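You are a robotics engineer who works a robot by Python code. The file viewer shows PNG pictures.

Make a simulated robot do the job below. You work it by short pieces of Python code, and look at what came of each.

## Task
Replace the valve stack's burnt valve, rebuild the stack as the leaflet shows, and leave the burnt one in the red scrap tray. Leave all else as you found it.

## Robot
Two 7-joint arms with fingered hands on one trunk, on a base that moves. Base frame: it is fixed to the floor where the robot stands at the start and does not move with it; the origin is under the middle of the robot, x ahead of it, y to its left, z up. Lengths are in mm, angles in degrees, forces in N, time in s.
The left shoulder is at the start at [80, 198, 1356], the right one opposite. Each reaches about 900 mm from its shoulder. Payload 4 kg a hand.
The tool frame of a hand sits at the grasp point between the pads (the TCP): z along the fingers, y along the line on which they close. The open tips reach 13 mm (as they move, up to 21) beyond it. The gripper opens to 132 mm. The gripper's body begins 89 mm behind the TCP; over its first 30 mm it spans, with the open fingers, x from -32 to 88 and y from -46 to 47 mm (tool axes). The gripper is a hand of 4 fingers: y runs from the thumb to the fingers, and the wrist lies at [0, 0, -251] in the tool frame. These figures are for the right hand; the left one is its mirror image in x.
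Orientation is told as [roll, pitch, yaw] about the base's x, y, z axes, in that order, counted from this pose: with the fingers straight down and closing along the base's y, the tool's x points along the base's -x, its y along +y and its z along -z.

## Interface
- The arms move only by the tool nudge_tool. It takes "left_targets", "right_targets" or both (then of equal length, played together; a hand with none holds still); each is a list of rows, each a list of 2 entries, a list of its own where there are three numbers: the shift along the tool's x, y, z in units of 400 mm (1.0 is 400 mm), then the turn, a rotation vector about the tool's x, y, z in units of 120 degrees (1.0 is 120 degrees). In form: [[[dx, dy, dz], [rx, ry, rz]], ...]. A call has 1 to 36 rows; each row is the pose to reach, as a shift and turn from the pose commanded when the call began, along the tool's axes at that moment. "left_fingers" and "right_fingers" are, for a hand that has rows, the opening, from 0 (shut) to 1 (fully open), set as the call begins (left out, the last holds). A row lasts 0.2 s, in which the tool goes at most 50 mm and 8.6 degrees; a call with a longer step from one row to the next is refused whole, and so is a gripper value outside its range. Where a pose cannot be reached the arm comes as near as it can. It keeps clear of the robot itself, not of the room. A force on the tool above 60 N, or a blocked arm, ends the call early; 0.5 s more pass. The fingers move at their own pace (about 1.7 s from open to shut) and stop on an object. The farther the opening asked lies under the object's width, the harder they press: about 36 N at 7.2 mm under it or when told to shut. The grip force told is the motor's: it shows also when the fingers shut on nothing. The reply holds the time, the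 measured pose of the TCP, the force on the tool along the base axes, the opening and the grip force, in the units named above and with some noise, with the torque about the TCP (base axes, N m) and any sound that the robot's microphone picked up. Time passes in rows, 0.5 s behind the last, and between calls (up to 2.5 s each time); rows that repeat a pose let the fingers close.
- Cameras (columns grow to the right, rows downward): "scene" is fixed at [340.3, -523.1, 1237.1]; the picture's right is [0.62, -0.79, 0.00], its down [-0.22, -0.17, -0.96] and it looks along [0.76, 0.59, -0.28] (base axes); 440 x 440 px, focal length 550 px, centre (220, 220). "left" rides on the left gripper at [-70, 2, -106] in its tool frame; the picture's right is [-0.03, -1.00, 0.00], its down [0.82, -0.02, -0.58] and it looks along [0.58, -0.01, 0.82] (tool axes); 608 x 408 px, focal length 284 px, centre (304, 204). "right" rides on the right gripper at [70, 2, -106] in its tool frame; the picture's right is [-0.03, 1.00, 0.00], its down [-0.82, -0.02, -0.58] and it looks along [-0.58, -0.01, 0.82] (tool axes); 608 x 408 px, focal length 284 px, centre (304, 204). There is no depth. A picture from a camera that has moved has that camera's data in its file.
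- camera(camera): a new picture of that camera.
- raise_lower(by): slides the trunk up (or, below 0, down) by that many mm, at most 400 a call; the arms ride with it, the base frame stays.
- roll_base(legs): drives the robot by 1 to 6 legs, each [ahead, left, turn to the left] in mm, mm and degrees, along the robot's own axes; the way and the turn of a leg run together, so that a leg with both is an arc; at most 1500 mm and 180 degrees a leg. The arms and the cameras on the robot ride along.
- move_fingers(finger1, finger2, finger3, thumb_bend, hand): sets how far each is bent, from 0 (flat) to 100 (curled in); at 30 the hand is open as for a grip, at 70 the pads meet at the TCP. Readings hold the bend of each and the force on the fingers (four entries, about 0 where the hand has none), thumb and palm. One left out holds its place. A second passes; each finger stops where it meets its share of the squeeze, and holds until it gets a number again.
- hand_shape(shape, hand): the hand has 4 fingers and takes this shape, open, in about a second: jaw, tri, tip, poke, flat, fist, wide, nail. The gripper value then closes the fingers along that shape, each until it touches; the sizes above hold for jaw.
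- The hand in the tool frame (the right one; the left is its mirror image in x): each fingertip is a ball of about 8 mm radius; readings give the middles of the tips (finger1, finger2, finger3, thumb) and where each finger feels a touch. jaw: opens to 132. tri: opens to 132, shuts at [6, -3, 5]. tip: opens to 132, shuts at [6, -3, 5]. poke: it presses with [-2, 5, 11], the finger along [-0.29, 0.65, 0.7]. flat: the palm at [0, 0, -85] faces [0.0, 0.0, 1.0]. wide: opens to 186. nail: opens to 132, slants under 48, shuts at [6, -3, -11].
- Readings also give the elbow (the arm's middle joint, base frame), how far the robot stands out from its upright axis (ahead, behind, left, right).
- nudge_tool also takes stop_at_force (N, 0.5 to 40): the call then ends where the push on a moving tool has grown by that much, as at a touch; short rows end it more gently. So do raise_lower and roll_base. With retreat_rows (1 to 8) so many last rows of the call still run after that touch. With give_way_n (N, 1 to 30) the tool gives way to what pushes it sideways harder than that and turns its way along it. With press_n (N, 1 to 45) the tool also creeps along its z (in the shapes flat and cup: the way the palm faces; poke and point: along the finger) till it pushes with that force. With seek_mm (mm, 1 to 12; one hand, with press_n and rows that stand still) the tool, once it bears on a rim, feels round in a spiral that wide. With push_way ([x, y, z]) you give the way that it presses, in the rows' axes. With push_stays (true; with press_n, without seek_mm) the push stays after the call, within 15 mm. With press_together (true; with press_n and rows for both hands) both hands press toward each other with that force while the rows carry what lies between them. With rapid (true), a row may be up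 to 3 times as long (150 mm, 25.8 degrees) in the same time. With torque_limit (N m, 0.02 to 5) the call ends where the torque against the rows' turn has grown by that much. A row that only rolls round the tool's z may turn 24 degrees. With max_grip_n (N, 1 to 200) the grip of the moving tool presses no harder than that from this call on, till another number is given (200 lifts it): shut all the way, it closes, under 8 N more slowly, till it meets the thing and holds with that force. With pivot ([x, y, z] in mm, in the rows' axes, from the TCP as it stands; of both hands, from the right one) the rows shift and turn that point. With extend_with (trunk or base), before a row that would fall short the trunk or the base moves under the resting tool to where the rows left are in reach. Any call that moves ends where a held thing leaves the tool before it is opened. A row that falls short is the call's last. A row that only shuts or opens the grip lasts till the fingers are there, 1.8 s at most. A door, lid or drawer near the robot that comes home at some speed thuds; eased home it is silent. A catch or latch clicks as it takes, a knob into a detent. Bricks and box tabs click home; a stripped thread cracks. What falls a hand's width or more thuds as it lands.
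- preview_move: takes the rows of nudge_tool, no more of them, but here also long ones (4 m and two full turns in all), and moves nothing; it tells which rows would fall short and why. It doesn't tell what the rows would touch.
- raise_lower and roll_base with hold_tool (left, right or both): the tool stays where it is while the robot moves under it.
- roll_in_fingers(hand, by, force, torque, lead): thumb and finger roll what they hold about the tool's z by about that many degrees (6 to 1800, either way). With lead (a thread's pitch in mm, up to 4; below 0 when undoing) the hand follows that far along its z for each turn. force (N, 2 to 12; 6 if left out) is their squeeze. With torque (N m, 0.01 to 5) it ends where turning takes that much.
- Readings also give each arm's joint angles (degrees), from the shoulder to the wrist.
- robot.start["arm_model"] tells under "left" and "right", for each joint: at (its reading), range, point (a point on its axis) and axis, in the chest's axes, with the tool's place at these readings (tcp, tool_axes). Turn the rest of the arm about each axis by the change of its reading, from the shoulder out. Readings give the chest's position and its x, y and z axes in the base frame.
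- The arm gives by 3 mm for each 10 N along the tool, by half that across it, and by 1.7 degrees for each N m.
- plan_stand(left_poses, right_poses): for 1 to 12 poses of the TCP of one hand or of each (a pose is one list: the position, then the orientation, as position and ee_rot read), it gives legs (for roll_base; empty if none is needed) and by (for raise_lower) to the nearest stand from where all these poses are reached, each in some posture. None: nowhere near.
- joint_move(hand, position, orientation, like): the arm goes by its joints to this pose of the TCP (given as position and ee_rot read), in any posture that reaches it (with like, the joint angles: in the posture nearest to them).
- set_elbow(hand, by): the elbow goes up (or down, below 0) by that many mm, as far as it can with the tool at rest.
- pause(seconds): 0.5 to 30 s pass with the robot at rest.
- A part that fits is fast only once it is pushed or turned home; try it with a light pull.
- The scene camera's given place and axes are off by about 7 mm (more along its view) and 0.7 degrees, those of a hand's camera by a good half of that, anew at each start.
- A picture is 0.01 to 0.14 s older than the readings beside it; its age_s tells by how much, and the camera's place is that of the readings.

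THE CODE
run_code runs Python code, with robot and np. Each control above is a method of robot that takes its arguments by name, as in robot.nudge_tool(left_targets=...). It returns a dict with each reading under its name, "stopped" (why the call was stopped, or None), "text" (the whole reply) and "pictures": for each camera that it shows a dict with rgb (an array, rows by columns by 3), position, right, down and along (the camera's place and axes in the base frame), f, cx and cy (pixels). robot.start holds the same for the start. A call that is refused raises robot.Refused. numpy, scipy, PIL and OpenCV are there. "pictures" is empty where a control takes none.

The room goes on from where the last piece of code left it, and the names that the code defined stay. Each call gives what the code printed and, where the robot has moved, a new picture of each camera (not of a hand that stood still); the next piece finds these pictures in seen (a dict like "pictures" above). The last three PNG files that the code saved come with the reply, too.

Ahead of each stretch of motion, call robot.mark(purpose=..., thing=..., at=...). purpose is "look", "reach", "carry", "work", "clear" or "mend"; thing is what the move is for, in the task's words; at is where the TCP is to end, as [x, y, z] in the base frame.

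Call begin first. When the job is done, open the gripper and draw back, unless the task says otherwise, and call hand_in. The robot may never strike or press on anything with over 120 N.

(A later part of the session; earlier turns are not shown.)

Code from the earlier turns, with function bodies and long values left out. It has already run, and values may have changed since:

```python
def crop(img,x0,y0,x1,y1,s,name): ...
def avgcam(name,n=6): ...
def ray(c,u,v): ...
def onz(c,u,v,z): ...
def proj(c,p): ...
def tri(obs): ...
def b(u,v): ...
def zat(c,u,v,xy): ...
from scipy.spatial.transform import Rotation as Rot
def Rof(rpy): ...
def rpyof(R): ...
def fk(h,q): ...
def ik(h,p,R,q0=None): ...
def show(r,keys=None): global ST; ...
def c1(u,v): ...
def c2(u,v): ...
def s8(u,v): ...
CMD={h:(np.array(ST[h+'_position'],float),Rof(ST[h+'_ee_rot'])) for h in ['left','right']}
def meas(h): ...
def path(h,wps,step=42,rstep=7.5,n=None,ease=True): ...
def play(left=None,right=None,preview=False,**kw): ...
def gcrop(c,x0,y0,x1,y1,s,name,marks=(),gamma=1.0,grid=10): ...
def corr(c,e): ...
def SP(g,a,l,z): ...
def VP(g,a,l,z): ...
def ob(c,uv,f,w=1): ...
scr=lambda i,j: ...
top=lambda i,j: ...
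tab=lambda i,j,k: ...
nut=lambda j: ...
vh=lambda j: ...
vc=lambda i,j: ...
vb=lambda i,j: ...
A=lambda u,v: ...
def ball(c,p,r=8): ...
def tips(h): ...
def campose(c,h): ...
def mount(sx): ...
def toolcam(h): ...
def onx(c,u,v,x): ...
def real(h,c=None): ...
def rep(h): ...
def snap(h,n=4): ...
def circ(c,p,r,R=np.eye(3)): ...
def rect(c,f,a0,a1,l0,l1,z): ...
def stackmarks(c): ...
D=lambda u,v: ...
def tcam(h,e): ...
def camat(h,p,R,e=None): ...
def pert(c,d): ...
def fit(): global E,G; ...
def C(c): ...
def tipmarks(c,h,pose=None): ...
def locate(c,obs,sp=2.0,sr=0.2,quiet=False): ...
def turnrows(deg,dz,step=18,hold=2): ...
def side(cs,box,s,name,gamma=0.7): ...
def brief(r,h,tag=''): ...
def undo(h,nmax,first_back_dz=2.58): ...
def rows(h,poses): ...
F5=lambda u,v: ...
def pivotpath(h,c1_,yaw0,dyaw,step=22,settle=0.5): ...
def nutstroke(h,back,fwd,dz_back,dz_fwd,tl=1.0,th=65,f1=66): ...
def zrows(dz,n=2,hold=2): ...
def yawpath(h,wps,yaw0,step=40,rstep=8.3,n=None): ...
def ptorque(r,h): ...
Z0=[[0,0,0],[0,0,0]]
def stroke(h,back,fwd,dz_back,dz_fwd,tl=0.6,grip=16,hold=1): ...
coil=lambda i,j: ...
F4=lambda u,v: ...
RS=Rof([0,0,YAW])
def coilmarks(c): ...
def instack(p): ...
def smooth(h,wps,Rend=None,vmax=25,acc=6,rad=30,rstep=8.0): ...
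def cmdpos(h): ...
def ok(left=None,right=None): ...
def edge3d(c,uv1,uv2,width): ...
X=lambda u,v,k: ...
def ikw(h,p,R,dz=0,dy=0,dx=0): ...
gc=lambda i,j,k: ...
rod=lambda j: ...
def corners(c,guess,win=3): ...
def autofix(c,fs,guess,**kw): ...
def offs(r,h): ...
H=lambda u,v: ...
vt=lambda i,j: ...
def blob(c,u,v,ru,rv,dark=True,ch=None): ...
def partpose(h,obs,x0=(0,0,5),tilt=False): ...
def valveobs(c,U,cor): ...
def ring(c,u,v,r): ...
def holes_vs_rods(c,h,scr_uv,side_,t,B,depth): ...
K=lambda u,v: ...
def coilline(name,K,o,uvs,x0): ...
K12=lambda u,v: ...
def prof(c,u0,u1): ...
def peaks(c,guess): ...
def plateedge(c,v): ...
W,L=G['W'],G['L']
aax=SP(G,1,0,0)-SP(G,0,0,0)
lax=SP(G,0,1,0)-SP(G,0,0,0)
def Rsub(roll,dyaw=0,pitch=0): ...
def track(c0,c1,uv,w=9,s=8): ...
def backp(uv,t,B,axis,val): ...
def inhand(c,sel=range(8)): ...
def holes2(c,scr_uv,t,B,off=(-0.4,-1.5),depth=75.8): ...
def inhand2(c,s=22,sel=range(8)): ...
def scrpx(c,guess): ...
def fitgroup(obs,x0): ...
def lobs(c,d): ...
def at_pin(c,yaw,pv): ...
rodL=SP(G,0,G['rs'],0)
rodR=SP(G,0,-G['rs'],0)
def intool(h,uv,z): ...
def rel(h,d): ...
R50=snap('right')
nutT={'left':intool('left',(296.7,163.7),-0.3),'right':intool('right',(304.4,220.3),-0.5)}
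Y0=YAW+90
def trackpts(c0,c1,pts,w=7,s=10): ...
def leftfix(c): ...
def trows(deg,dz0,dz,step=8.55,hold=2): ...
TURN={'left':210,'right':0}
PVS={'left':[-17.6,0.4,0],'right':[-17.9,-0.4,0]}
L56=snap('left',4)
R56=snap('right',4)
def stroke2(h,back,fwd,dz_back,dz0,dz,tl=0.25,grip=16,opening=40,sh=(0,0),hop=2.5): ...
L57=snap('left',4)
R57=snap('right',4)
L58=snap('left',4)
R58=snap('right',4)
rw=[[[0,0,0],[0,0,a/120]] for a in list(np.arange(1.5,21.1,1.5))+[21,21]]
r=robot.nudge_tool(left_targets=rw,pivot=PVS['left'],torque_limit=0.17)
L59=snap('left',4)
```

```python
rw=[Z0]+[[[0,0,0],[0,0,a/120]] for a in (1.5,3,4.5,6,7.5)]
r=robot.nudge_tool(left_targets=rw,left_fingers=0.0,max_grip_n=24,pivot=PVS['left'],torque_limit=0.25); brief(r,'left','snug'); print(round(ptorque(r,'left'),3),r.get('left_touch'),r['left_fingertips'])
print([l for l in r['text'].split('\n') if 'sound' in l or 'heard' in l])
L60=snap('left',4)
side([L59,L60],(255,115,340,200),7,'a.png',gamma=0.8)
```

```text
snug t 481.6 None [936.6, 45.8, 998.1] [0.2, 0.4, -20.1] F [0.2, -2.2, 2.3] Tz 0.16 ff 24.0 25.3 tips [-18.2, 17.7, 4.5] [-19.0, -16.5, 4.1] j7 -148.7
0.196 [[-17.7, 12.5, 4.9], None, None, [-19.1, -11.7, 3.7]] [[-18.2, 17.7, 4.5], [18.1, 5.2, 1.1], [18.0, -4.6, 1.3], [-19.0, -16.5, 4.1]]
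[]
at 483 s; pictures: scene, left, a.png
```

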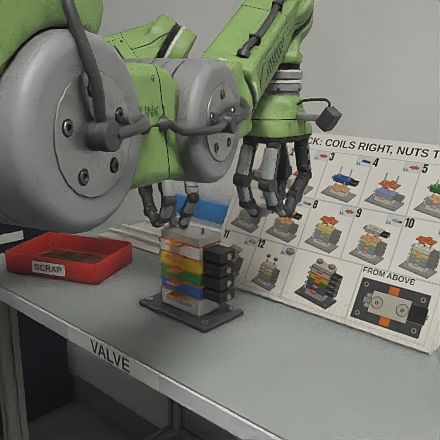

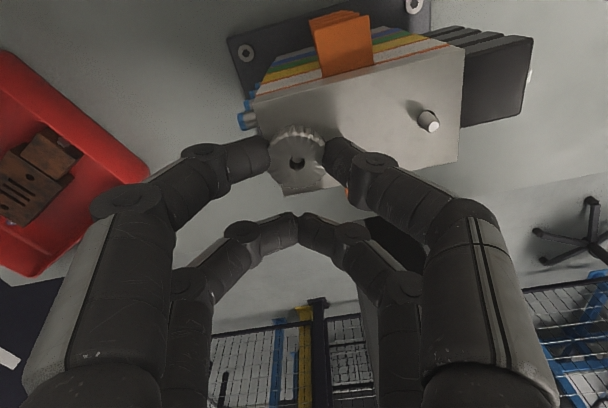

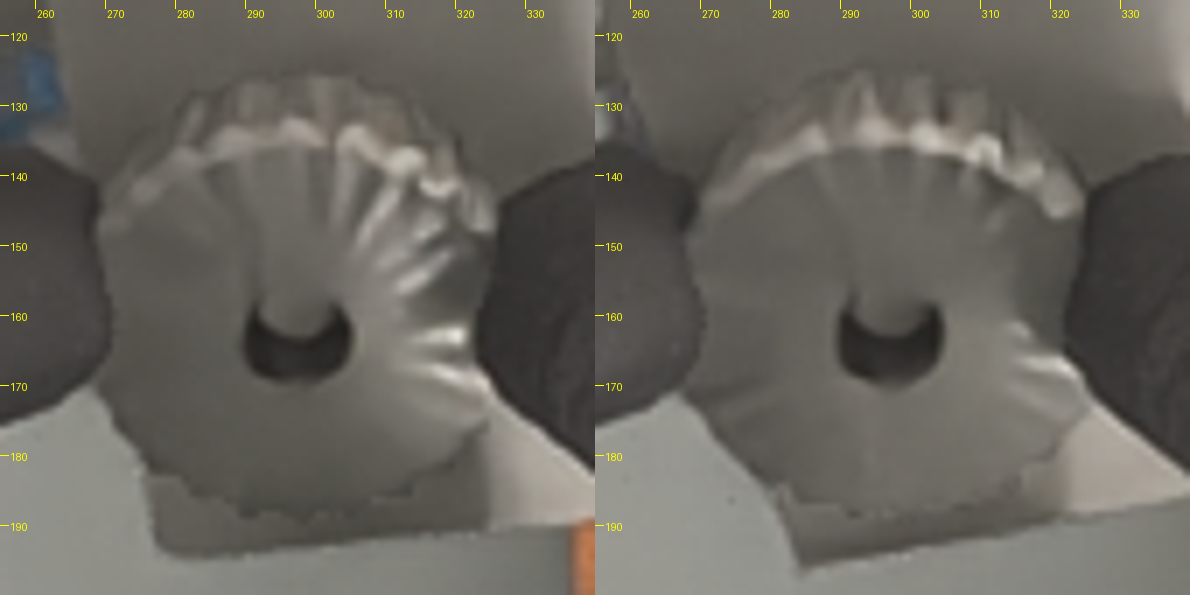

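```python
rw=[[[0,0,0],[0,0,a/120]] for a in (3,8,13,17,19.5)]
r=robot.nudge_tool(left_targets=rw,left_fingers=0.0,max_grip_n=28,pivot=PVS['left'],torque_limit=0.33); brief(r,'left','snug'); print(round(ptorque(r,'left'),3),r.get('left_touch'),r['left_fingertips'])
print(r['text'][-300:])
L61=snap('left',4)
side([L60,L61],(255,115,340,200),7,'a.png',gamma=0.8)
```

```text
snug t 486.7 None [938.2, 49.7, 997.8] [-0.1, 0.5, -39.4] F [-0.4, -0.8, 0.4] Tz 0.26 ff 27.8 29.1 tips [-18.2, 17.7, 4.5] [-19.0, -16.5, 4.1] j7 -170.5
0.276 [[-18.9, 13.2, 5.4], None, None, [-18.9, -11.5, 3.7]] [[-18.2, 17.7, 4.5], [18.1, 5.2, 1.1], [18.0, -4.6, 1.3], [-19.0, -16.5, 4.1]]
 turn about the tool's z of: [0.0, -360.0]
trunk travel left (down, up): [-769.0, 71.0]
robot x, y, heading: [417.9, -59.9, -4.3]
stands out: [595.0, 275.0, 275.0, 284.0]
chest position: [423.0, -58.0, 1356.1]
chest axes: [[0.9973, -0.0739, -0.0024], [0.0739, 0.9973, 0.0001], [0.0023, -0.0002, 1.0]]
at 488 s; pictures: scene, left, a.png
```

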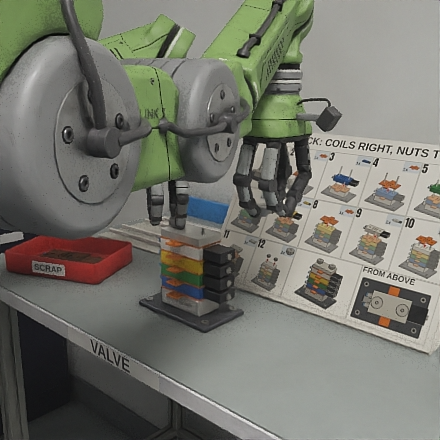

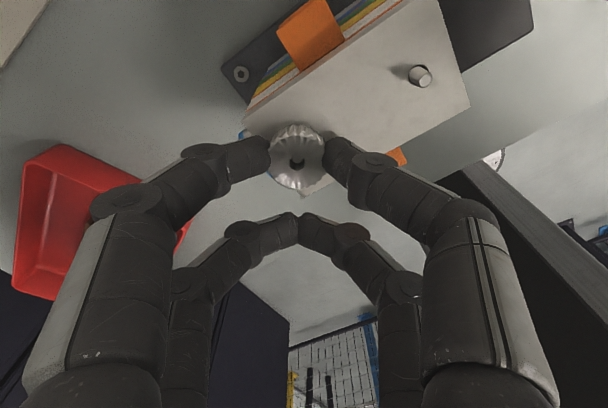

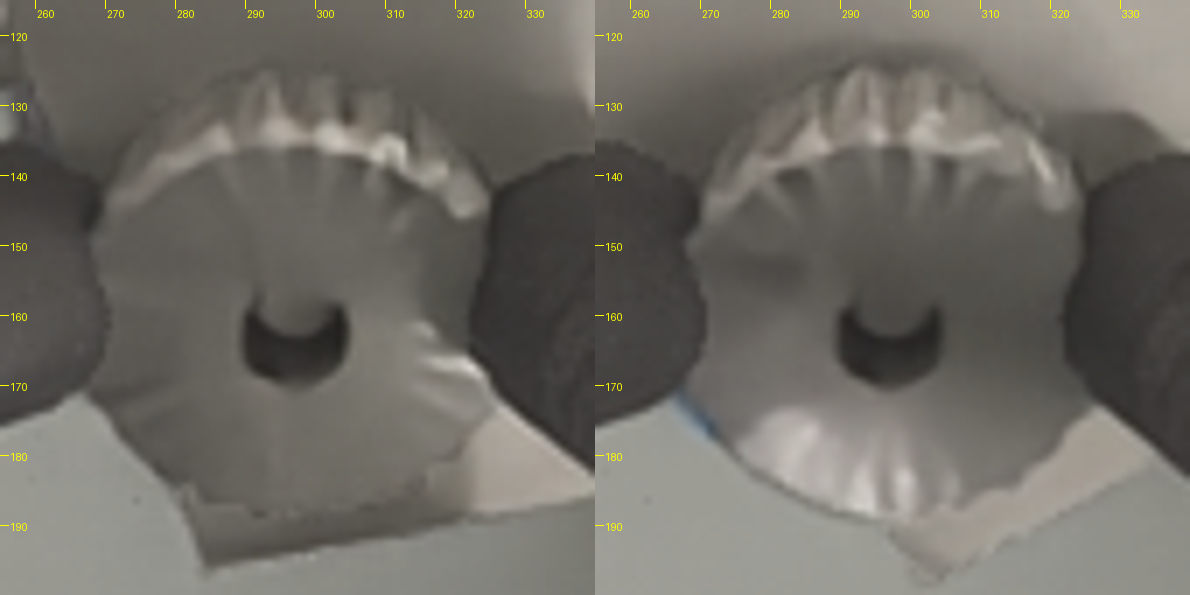

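```python
CMD['left']=meas('left')
robot.mark(purpose="clear",thing="left nut",at=[950,155,1050])
r=play([CMD['left']],left_fingers=56/132,max_grip_n=16)
print(r['left_fingertips'],r.get('left_touch'))
if not any(t is not None for t in (r.get('left_touch') or [])):
    p0,R0=CMD['left']; keep=CMD['left']
    up=[(p0+[0,0,z],R0) for z in (4,12)]
    CMD['left']=up[-1]
    pl=up+smooth('left',[p0+[0,4,36],[950,155,1050]],RS,vmax=22,acc=6,rad=25,rstep=8.4)
    CMD['left']=keep
    hr=at_pin(rodR+[0,0,1011],Y0,nutT['right']*[1,1,0]-[0,0.9,0])
    pr=smooth('right',[hr[0]+[-4,-18,18],hr[0]],hr[1],vmax=22,acc=5,rad=30,rstep=8.4)
    nwait=max(6,len(pl)+2-len(pr)); pr=[CMD['right']]*nwait+pr+[pr[-1]]*2
    print(len(pl),len(pr),hr[0])
    robot.mark(purpose="carry",thing="right nut",at=(hr[0]+[0,0,-9]).round(0).tolist())
    if len(pr)<=36 and ok(pl,pr):
        r=play(pl,pr); print(r['right_fingertips'],r.get('right_touch'))
        R62=snap('right',6); L62=snap('left',6); gcrop(R62,150,60,480,330,3.3,'a.png',gamma=0.8); gcrop(L62,250,230,370,360,7,'b.png',gamma=0.75)
```

```text
stopped: None
left [938.2, 50.1, 997.3] [-0.1, 0.4, -39.7] F [-0.4, -0.4, -0.2] T [-0.04, 0.01, 0.02] w 56.4 grip 0.0 [0.1, 0.0, 0.1, 0.0, 0.1, 0.0]
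t: 490.0 | left joints allow a turn about the tool's z of: [0.0, -360.0]
left err [ 0.   0.4 -0.5]
[[-17.8, 35.7, 5.1], [18.1, 35.3, 4.7], [18.8, -34.9, 4.1], [-18.4, -35.6, 4.9]] None
20 24 [ 965.61163564  -18.06941312 1011.        ]
stopped: None
left [950.9, 154.7, 1048.9] [0.0, 0.3, 85.6] F [-0.2, -0.3, -0.1] T [-0.01, 0.01, 0.0] w 56.8 grip 0.1 [0.0, 0.1, 0.0, 0.1, 0.1, 0.0]
right [963.5, -18.9, 1010.1] [0.3, 0.2, 175.5] F [-0.6, -0.1, 0.4] T [-0.03, 0.01, -0.03] w 14.4 grip 16.5 [0.1, 15.1, 15.1, 0.0, 0.1, 0.0]
t: 496.3 | left joints allow a turn about the tool's z of: [100.0, -250.0] | right joints allow a turn about the tool's z of: [300.0, -70.0]
left err [ 0.9 -0.3 -1.1]
right err [-2.1 -0.8 -0.9]
[[18.7, 4.1, 1.3], [-18.1, 17.8, 5.1], [-17.9, -18.3, 4.8], [19.5, -6.7, 1.9]] [None, [-18.8, 11.7, 4.6], [-18.2, -13.9, 5.2], None]
at 500 s; pictures: scene, right, left, a.png, b.png
```

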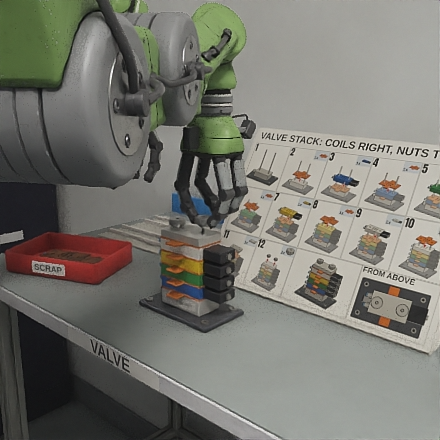

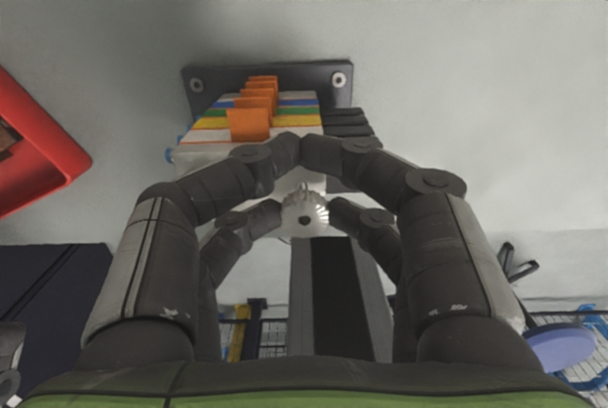

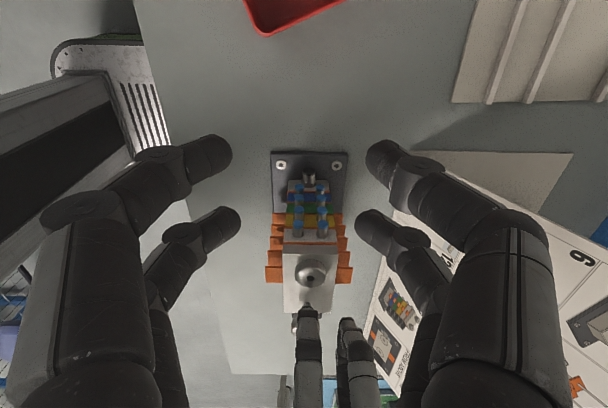

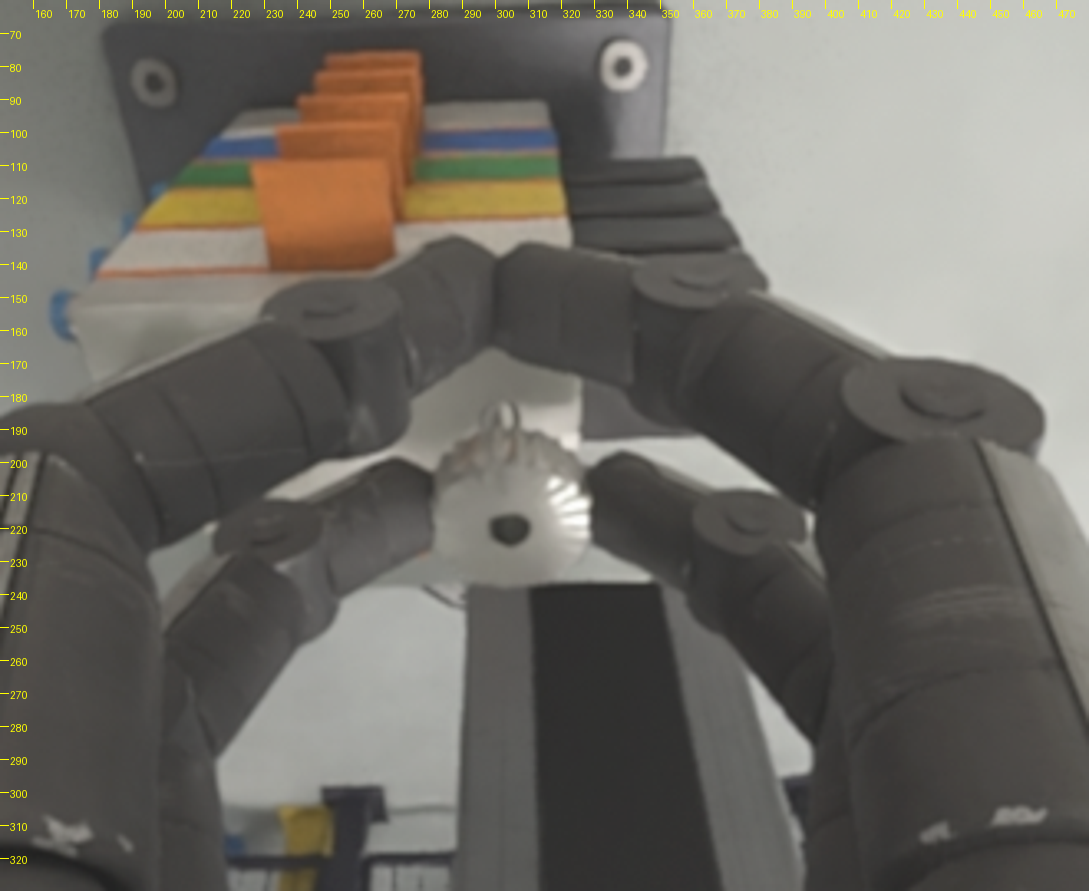

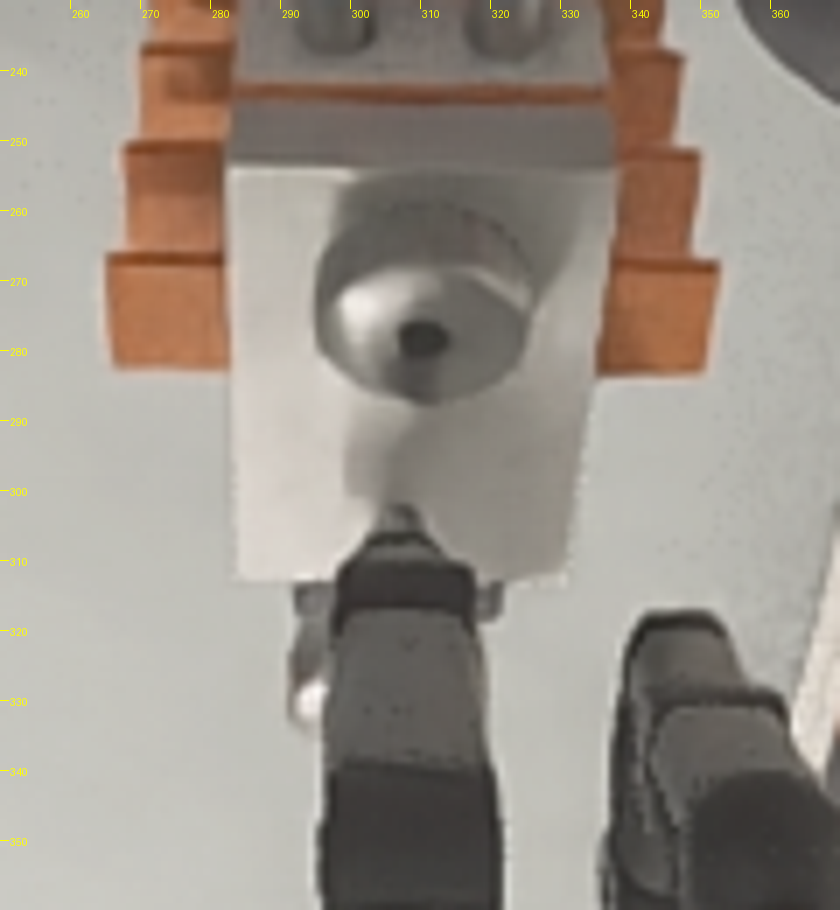

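```python
gcrop(R62,270,165,340,245,12,'a.png'); gcrop(L62,283,295,332,342,18,'b.png')
sr=scrpx(R62,[(196.5,84.7),(338.7,79.8)])
RB=[sr[0],sr[1],(302.9,186.5),(170.5,154)]
RP=[SP(G,32,62,G['zs']),SP(G,32,-62,G['zs']),SP(G,0,-G['rs'],G['zt']),SP(G,W,L,G['zt'])]
def rightfix(c,useq=(0,1,2)):
    q=trackpts(R62,c,RB[:2]); c['d']=np.zeros(6)
    o=list(zip(q,RP[:2]))
    p,R=locate(c,o,sp=3,sr=0.15)
    hq,_=track(R62,c,(304.5,220),9,5); n_=intool('right',hq,-0.5)
    print(hq,n_.round(2),'nut bottom minus rod',(instack(p+R@(n_+[0,0,14.5]))-[0,-G['rs'],G['zr']]).round(2),'rod base px',proj(C(c),RP[2]).round(1),'corner',proj(C(c),RP[3]).round(1)); return p,R,n_
rightfix(R62)
L62['d']=np.zeros(6)
sl2=scrpx(L62,[(282,165),(337,166)])
locate(L62,[(sl2[0],SP(G,-32,62,G['zs'])),(sl2[1],SP(G,32,62,G['zs'])),((282.3,253.7),SP(G,-W,L,G['zt'])),((338.2,254.3),SP(G,W,L,G['zt'])),((283.5,312.8),SP(G,-W,-L,G['zt'])),((331,313.4),SP(G,W,-L,G['zt']))],sp=3,sr=0.2)
print('left nut top z',zat(C(L62),310.3,278.3,*rodL[:2]) if True else '')
for q in [SP(G,0,G['rs'],996.8),SP(G,0,-G['rs'],983),SP(G,-13,-G['rs'],1006),SP(G,13,-G['rs'],1006)]: print(proj(C(L62),q))
```

```text
[[196.8   85.17]
 [338.57  80.36]]
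locate right [ 963.6  -19.7 1011.4] [  0.32   0.1  175.51] d [-0.62  0.28  1.15  0.02  0.    0.07] res [-0.   0.3  0.  -0.3]
[304.5 220. ] [-17.54  -0.11  -0.5 ] nut bottom minus rod [-1.65 -2.75  7.26] rod base px [299.6 186.6] corner [169.4 153.4]
[[281.66 164.88]
 [336.76 166.24]]
locate left [ 950.6  156.6 1050. ] [ 0.02  0.22 85.62] d [-1.06  1.11 -0.3   0.12  0.17  0.08] res [-0.5  0.  -0.1 -0.2  0.   0.   0.2  0.3  0.6 -0.1 -0.2 -0.1]
Traceback (most recent call last):
  File "code153", line 15, in <module>
    print('left nut top z',zat(C(L62),310.3,278.3,*rodL[:2]) if True else '')
                           ~~~^^^^^^^^^^^^^^^^^^^^^^^^^^^^^^
TypeError: zat() takes 4 positional arguments but 5 were given
at 500 s; pictures: a.png, b.png
```

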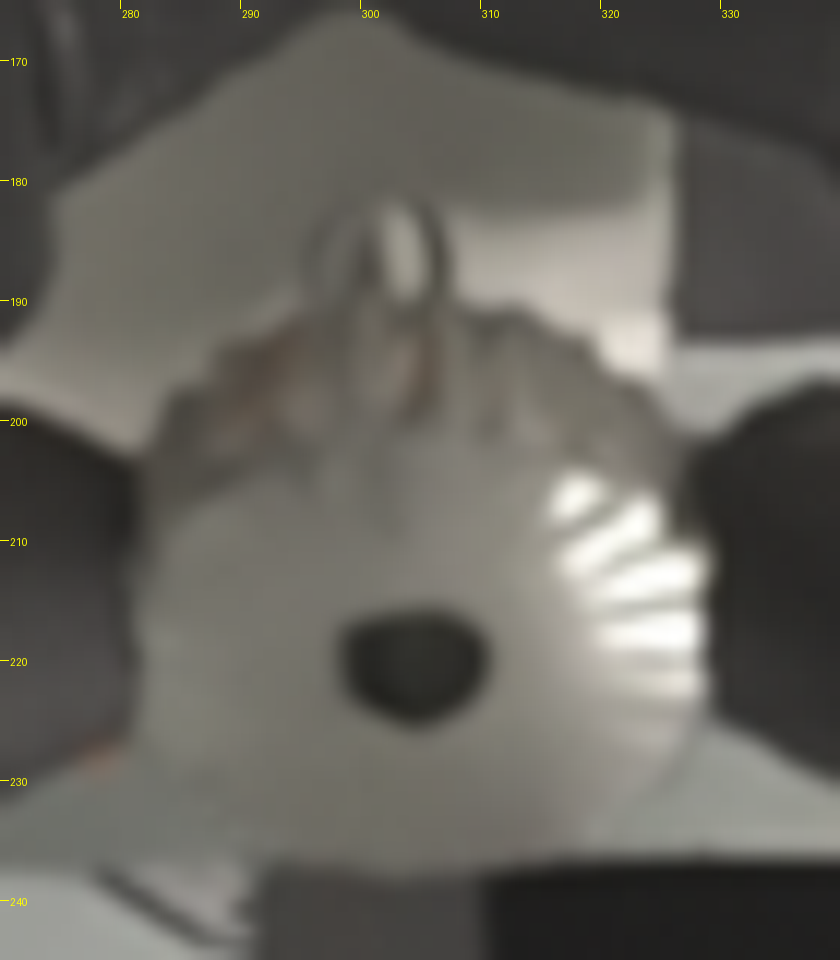

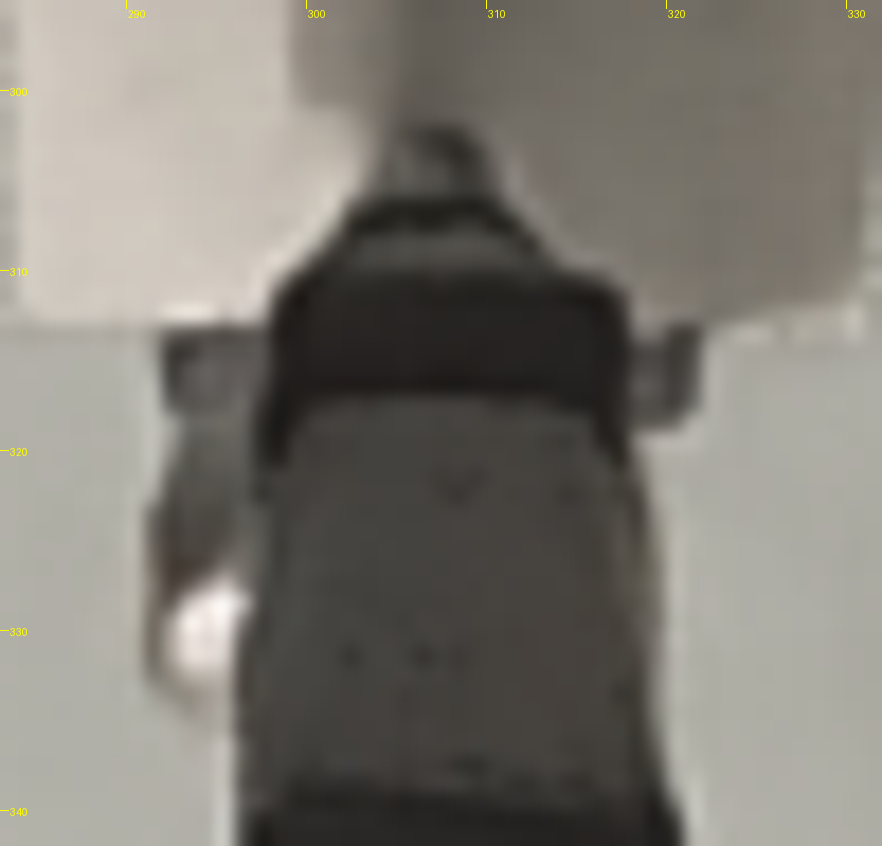

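```python
for q in [SP(G,0,G['rs'],996.8),SP(G,0,-G['rs'],983),SP(G,-13,-G['rs'],1006),SP(G,13,-G['rs'],1006)]: print(proj(C(L62),q))
```

```text
[310.12292005 278.52098783]
[307.85517808 305.19277731]
[293.98503064 326.79510699]
[322.32412883 327.12903803]
at 500 s; pictures: none, as the robot has not moved
```

```python
p0,R0=CMD['right']; p1=p0+1.75*aax+1.9*lax
r=play(right=[(p1+[0,0,-2.5],R0),(p1+[0,0,-5],R0),(p1+[0,0,-5],R0)],stop_at_force=2)
R63=snap('right',6); L63=snap('left',6); rightfix(R63)
side([R62,R63],(275,165,335,245),9,'a.png',gamma=1); side([L62,L63],(283,295,332,342),12,'b.png',gamma=1)
```

```text
stopped: None
right [966.9, -17.6, 1006.2] [0.3, 0.2, 175.5] F [0.7, 0.9, 0.0] T [0.01, 0.0, 0.02] w 14.4 grip 16.3 [0.0, 15.1, 15.2, 0.0, 0.0, 0.0]
t: 503.4 | right joints allow a turn about the tool's z of: [300.0, -70.0]
right err [-0.6 -1.3  0.2]
locate right [ 965.7  -17.9 1006.7] [  0.42   0.11 175.63] d [-0.25  0.25  1.13  0.01  0.    0.02] res [-0.1  0.1  0.  -0.1]
[304.5 220. ] [-17.54  -0.11  -0.5 ] nut bottom minus rod [ 0.32 -0.84  2.55] rod base px [303.  193.7] corner [170.5 160.4]
at 507 s; pictures: scene, right, a.png, b.png
```

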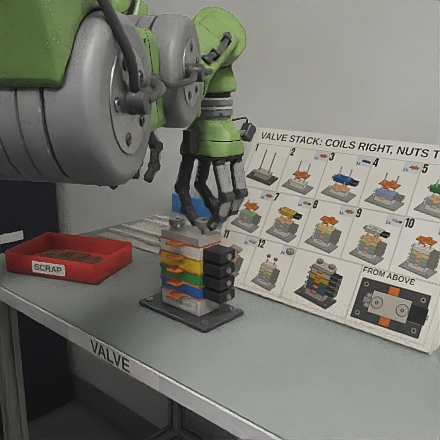

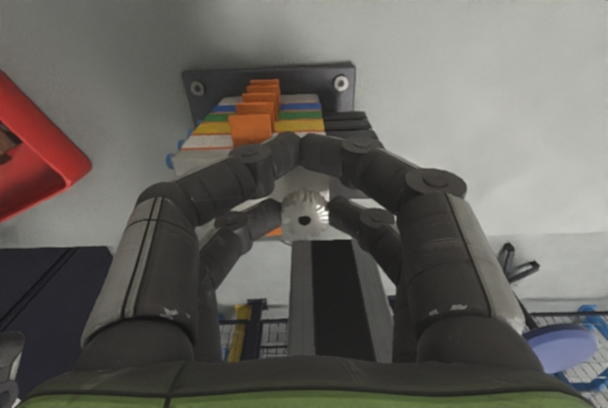

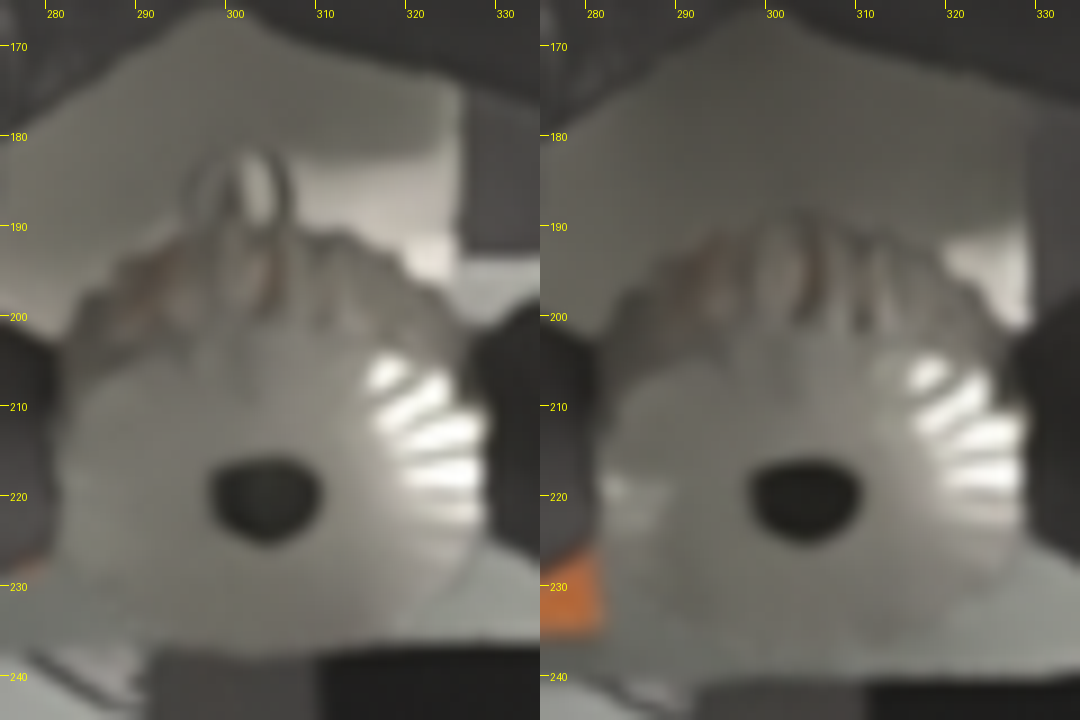

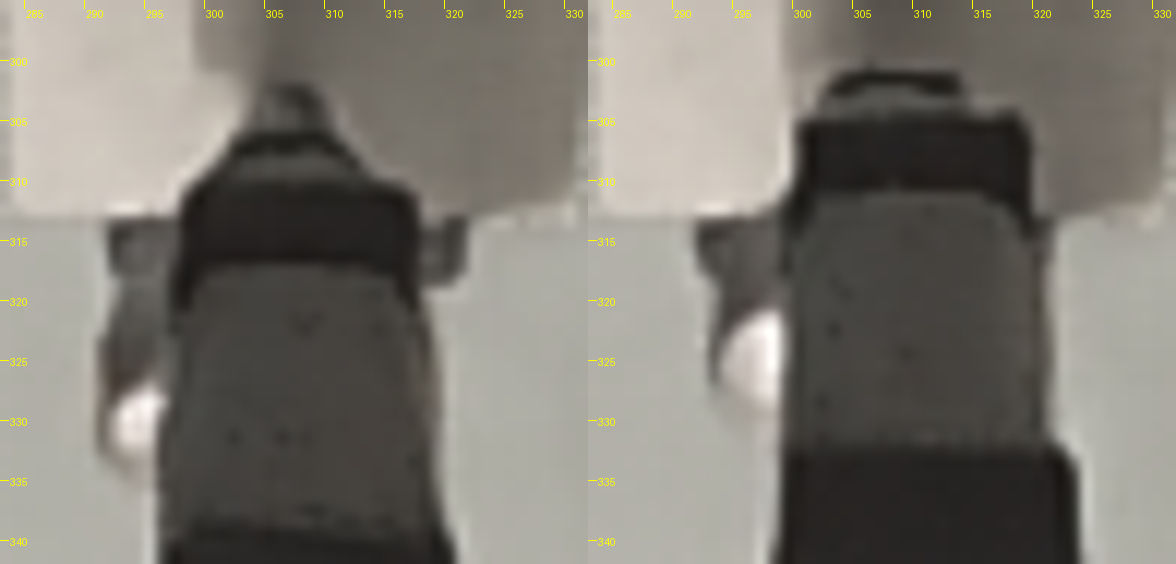

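```python
p0,R0=CMD['right']; p1=p0-0.1*aax
r=play(right=[(p1+[0,0,-z],R0) for z in (1,2.2,3.4,4.5,5.5,6.5,7.3,8,8)],stop_at_force=2)
print(r.get('right_touch'),r.get('right_mean force'))
R64=snap('right',6); rightfix(R64); gcrop(R64,270,175,340,250,10,'a.png')
print(robot.preview_move(right_targets=trows(205,0.7,0.6),pivot=[-17.7,-0.6,0])['text'][:200])
```

```text
stopped: stopped in row 6 (right hand): the force on the tool changed by as much as was asked; the commanded pose now lies on the row's line, as far along as the tool got
right [966.4, -18.1, 1001.4] [0.3, 0.2, 175.5] F [1.2, -0.1, 0.5] T [0.01, -0.02, 0.05] w 14.5 grip 16.4 [0.1, 15.5, 15.9, 0.0, 0.0, 0.0]
t: 510.6 | right joints allow a turn about the tool's z of: [300.0, -70.0] | stopped in row 6 (right hand): the force on the tool changed by as much as was asked; the commanded pose now lies on the row's line, as far along as the tool got
[None, [-19.1, 12.5, 3.9], [-17.9, -13.0, 4.7], None] None
locate right [ 965.9  -17.8 1001.7] [  0.28   0.12 175.58] d [ 0.22 -0.62  0.64  0.01 -0.    0.06] res [-0.   0.2  0.  -0.2]
[304.33333333 218.66666667] [-16.68  -0.17  -0.5 ] nut bottom minus rod [ 1.3  -0.64 -2.44] rod base px [303.3 198.7] corner [167.4 164.9]
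every row is in reach
right fingertips at the last pose, as now bent (base frame): [[920.0, 6.0, 999.0], [958.0, -1.0, 995.0], [940.0, -31.0, 995.0], [914.0, -3.0, 998.0]]
at 513 s; pictures: scene, right, a.png
```

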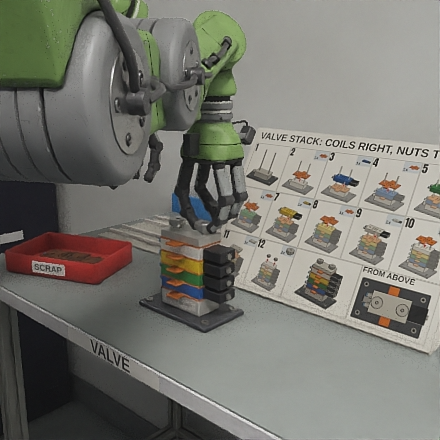

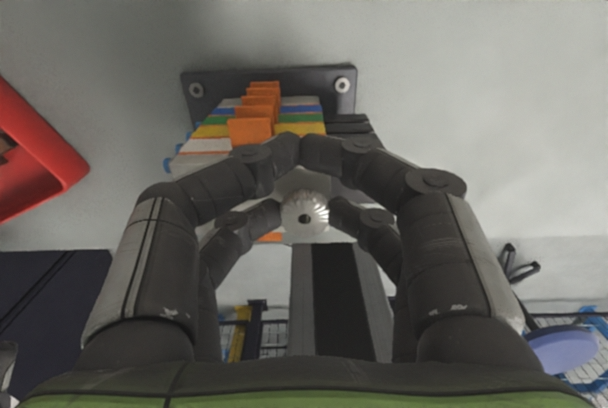

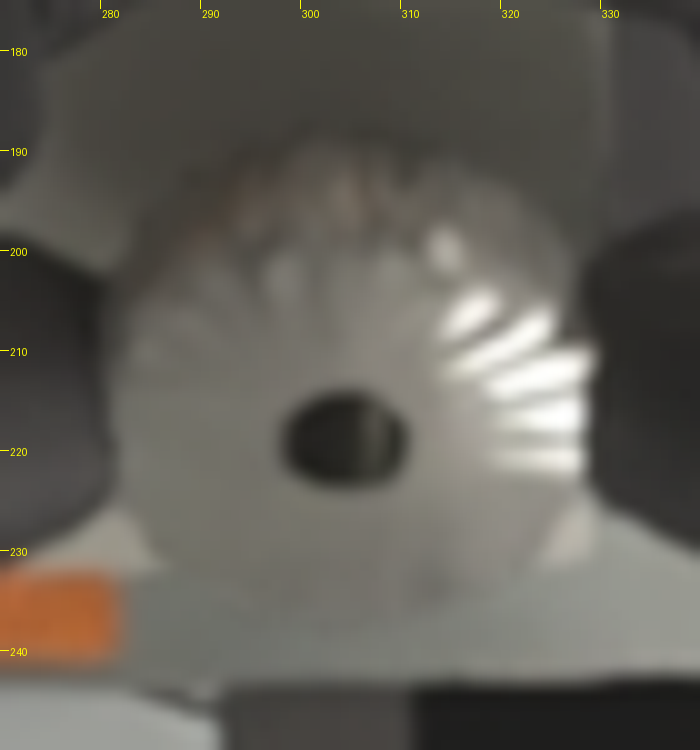

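```python
L64=snap('left',8); R64=snap('right',8); S64=snap('scene',8)
def enh(cs,box,s,name):
    ims=[]
    for c in cs:
        x0,y0,x1,y1=box; a=c['rgb'][y0:y1,x0:x1].astype(float).mean(2); lo,hi=np.percentile(a,[3,93]); a=np.clip((a-lo)/(hi-lo),0,1)*255
        c2=dict(c); b=np.zeros_like(c['rgb']); b[y0:y1,x0:x1]=a[...,None].astype(np.uint8); c2['rgb']=b; ims.append(c2)
    side(ims,box,s,name,gamma=1)
enh([R50,R63,R64],(275,180,335,245),8,'a.png'); enh([L62,L63,L64],(283,292,330,342),10,'b.png')
gcrop(S64,165,205,235,250,14,'c.png',gamma=0.7)
```

```text
at 522 s; pictures: a.png, b.png, c.png
```

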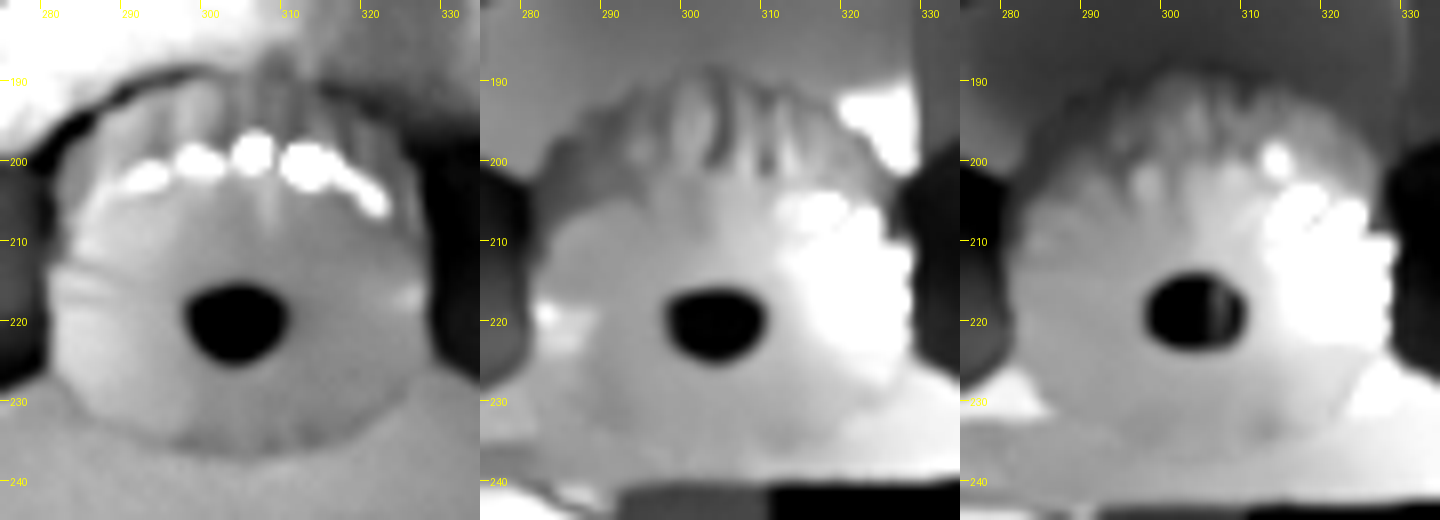

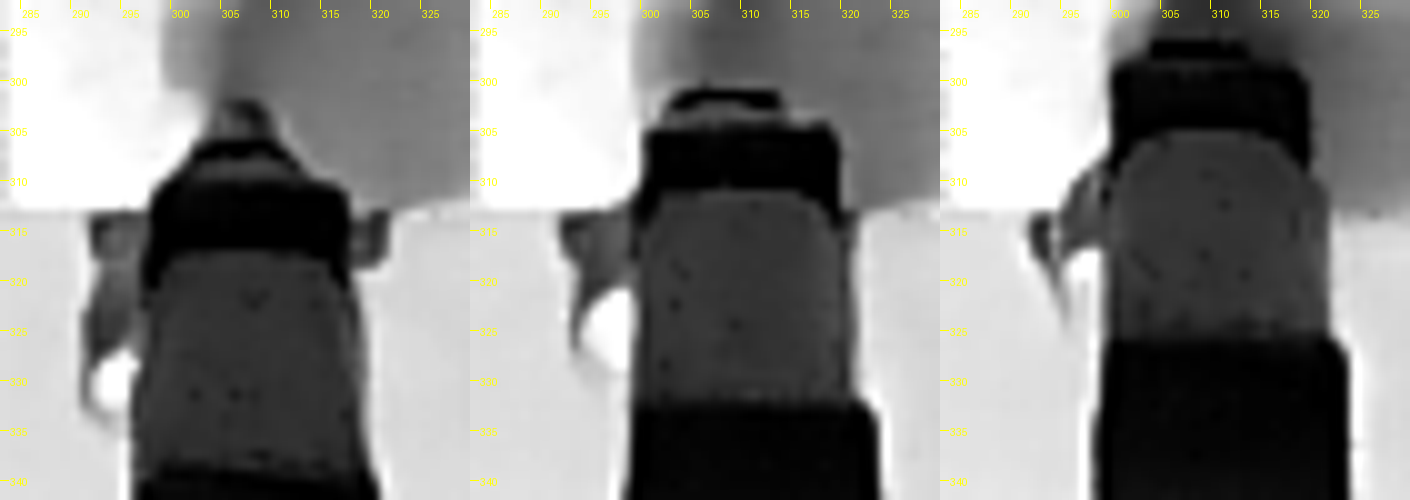

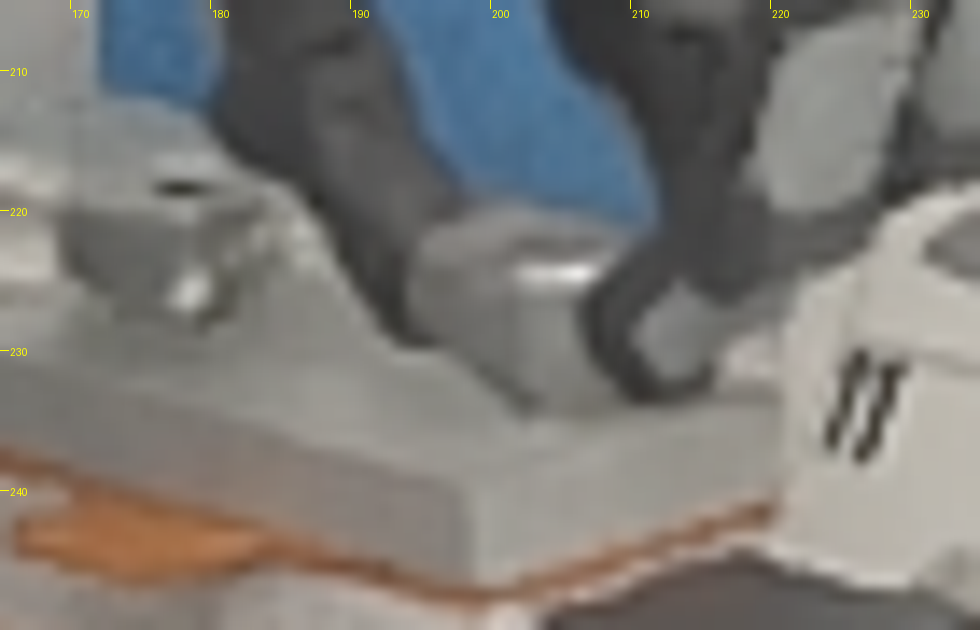

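```python
tcr=toolcam('right')
def nutpx(dx,dz,th,hb=10.5):
    Rm=Rot.from_euler('y',-th,degrees=True).as_matrix(); piv=np.array([-17.6,-0.1,5])
    f=lambda x,z:proj(tcr,piv+Rm@np.array([x,0,z-5])+[dx,0,dz])[1]
    return np.round([f(13,hb),f(13,0.7),f(3.2,-0.5),f(0,-0.5),f(-3.2,-0.5),f(-12.3,-0.5)],1)
for a in [(0,0,0),(0,0,4),(0,0,7),(0.85,0,0),(0,1,0),(0,-0.5,7)]: print(a,nutpx(*a))
for nm,c in (('R50',R50),('R63',R63),('R64',R64)):
    g=c['rgb'].astype(float).mean(2)[184:242,300:309].mean(1); print(nm,' '.join(f'{v:.0f}' for v in g))
side([R63,R64],(278,182,332,242),12,'a.png',gamma=1)
```

```text
(0, 0, 0) [186.6 197.4 215.1 220.1 225.  238.3]
(0, 0, 4) [186.4 195.9 214.2 219.5 224.7 238.8]
(0, 0, 7) [186.3 194.8 213.5 219.  224.4 239.1]
(0.85, 0, 0) [185.2 195.9 213.7 218.8 223.7 237.1]
(0, 1, 0) [185.6 196.3 213.8 218.9 223.7 237. ]
(0, -0.5, 7) [186.8 195.4 214.1 219.6 225.  239.7]
R50 108 102 96 91 83 77 78 81 81 80 79 78 83 108 137 150 139 114 98 92 90 88 87 85 85 84 84 84 83 83 79 67 46 33 32 32 32 32 32 35 48 67 79 83 82 82 82 82 81 80 79 77 78 83 89 92 92 91
R63 81 82 83 83 80 79 81 83 86 90 93 94 95 95 96 97 100 105 108 108 108 109 109 110 111 112 114 116 116 117 116 104 68 37 31 32 33 32 32 37 59 89 106 109 108 107 107 107 106 107 107 108 109 110 108 100 80 64
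R64 59 59 58 57 57 63 69 73 78 83 87 89 89 89 88 91 96 103 106 108 109 110 111 112 112 114 115 115 115 106 80 53 44 43 43 42 40 39 45 72 100 110 109 107 106 106 104 104 103 104 105 105 106 106 108 110 111 110
at 522 s; pictures: a.png
```

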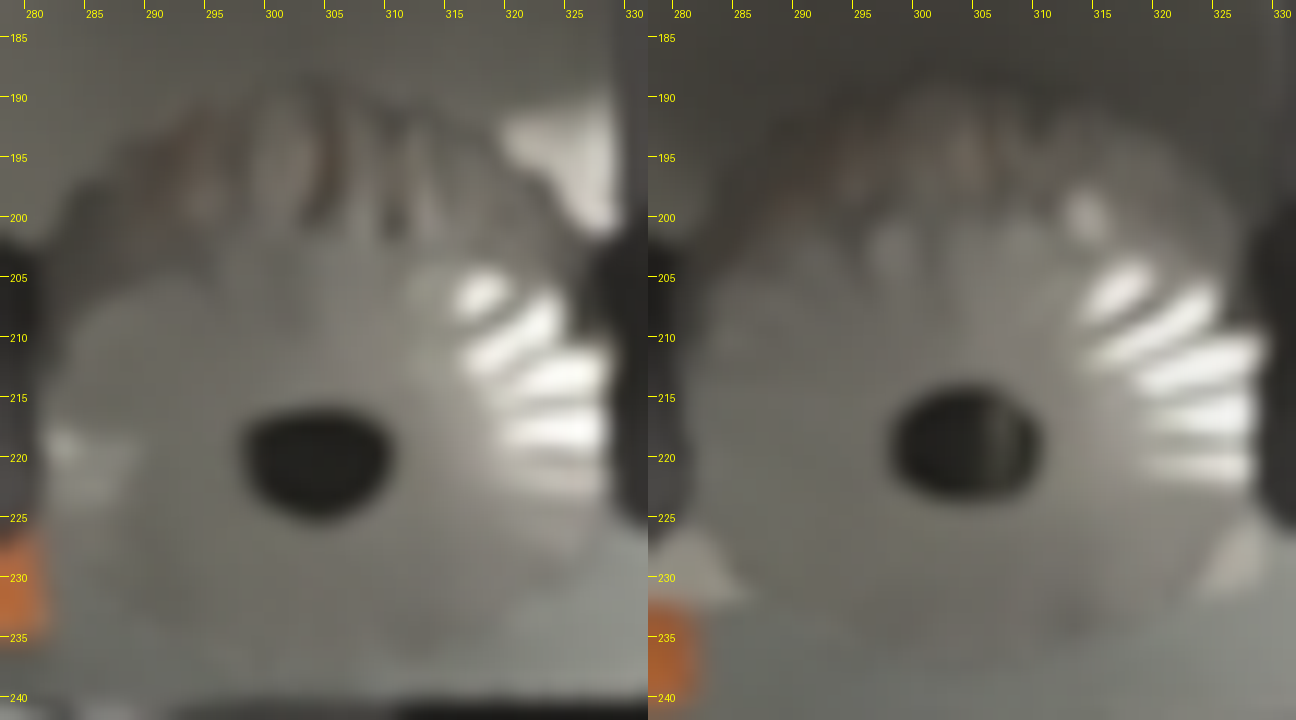

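```python
robot.mark(purpose="mend",thing="right nut leaning on its rod",at=(CMD['right'][0]-1.2*aax).round(0).tolist())
p0,R0=CMD['right']
r=play(right=[(p0-d*aax,R0) for d in (0.6,1.3,1.3,1.3)]); print(r.get('right_touch'),r.get('right_mean force'))
R65=snap('right',6); L65=snap('left',6); rightfix(R65)
side([R63,R64,R65],(278,182,332,242),8.5,'a.png',gamma=1); enh([L63,L64,L65],(283,292,330,342),10,'b.png')
for nm,c in (('R63',R63),('R64',R64),('R65',R65)):
    g=c['rgb'].astype(float).mean(2)[184:242,300:309].mean(1); print(nm,' '.join(f'{v:.0f}' for v in g))
```

```text
stopped: None
right [965.9, -18.0, 1001.5] [0.3, 0.3, 175.5] F [4.1, -0.8, -0.8] T [-0.01, -0.03, 0.01] w 14.5 grip 16.2 [0.0, 16.2, 15.2, 0.1, 0.1, 0.1]
t: 522.8 | right joints allow a turn about the tool's z of: [300.0, -70.0]
right err [0.8 0.  0.1]
[None, [-19.0, 12.0, 4.7], [-18.2, -13.5, 5.2], None] [4.04, -1.29, -0.6]
locate right [ 965.3  -17.6 1002. ] [  0.35   0.25 175.56] d [ 0.04  0.21 -0.06  0.02 -0.    0.07] res [ 0.   0.3 -0.  -0.3]
[304.66666667 217.5       ] [-15.94   0.02  -0.5 ] nut bottom minus rod [ 1.55 -0.67 -2.14] rod base px [303.5 197.7] corner [167.6 163.9]
R63 81 82 83 83 80 79 81 83 86 90 93 94 95 95 96 97 100 105 108 108 108 109 109 110 111 112 114 116 116 117 116 104 68 37 31 32 33 32 32 37 59 89 106 109 108 107 107 107 106 107 107 108 109 110 108 100 80 64
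R64 59 59 58 57 57 63 69 73 78 83 87 89 89 89 88 91 96 103 106 108 109 110 111 112 112 114 115 115 115 106 80 53 44 43 43 42 40 39 45 72 100 110 109 107 106 106 104 104 103 104 105 105 106 106 108 110 111 110
R65 66 66 64 64 67 71 74 78 82 86 91 97 100 102 104 105 107 109 111 113 115 116 118 119 120 120 121 120 111 83 53 45 45 46 46 46 46 52 76 104 115 115 113 112 112 112 112 111 110 110 110 111 112 113 116 118 119 117
at 526 s; pictures: scene, a.png, b.png
```

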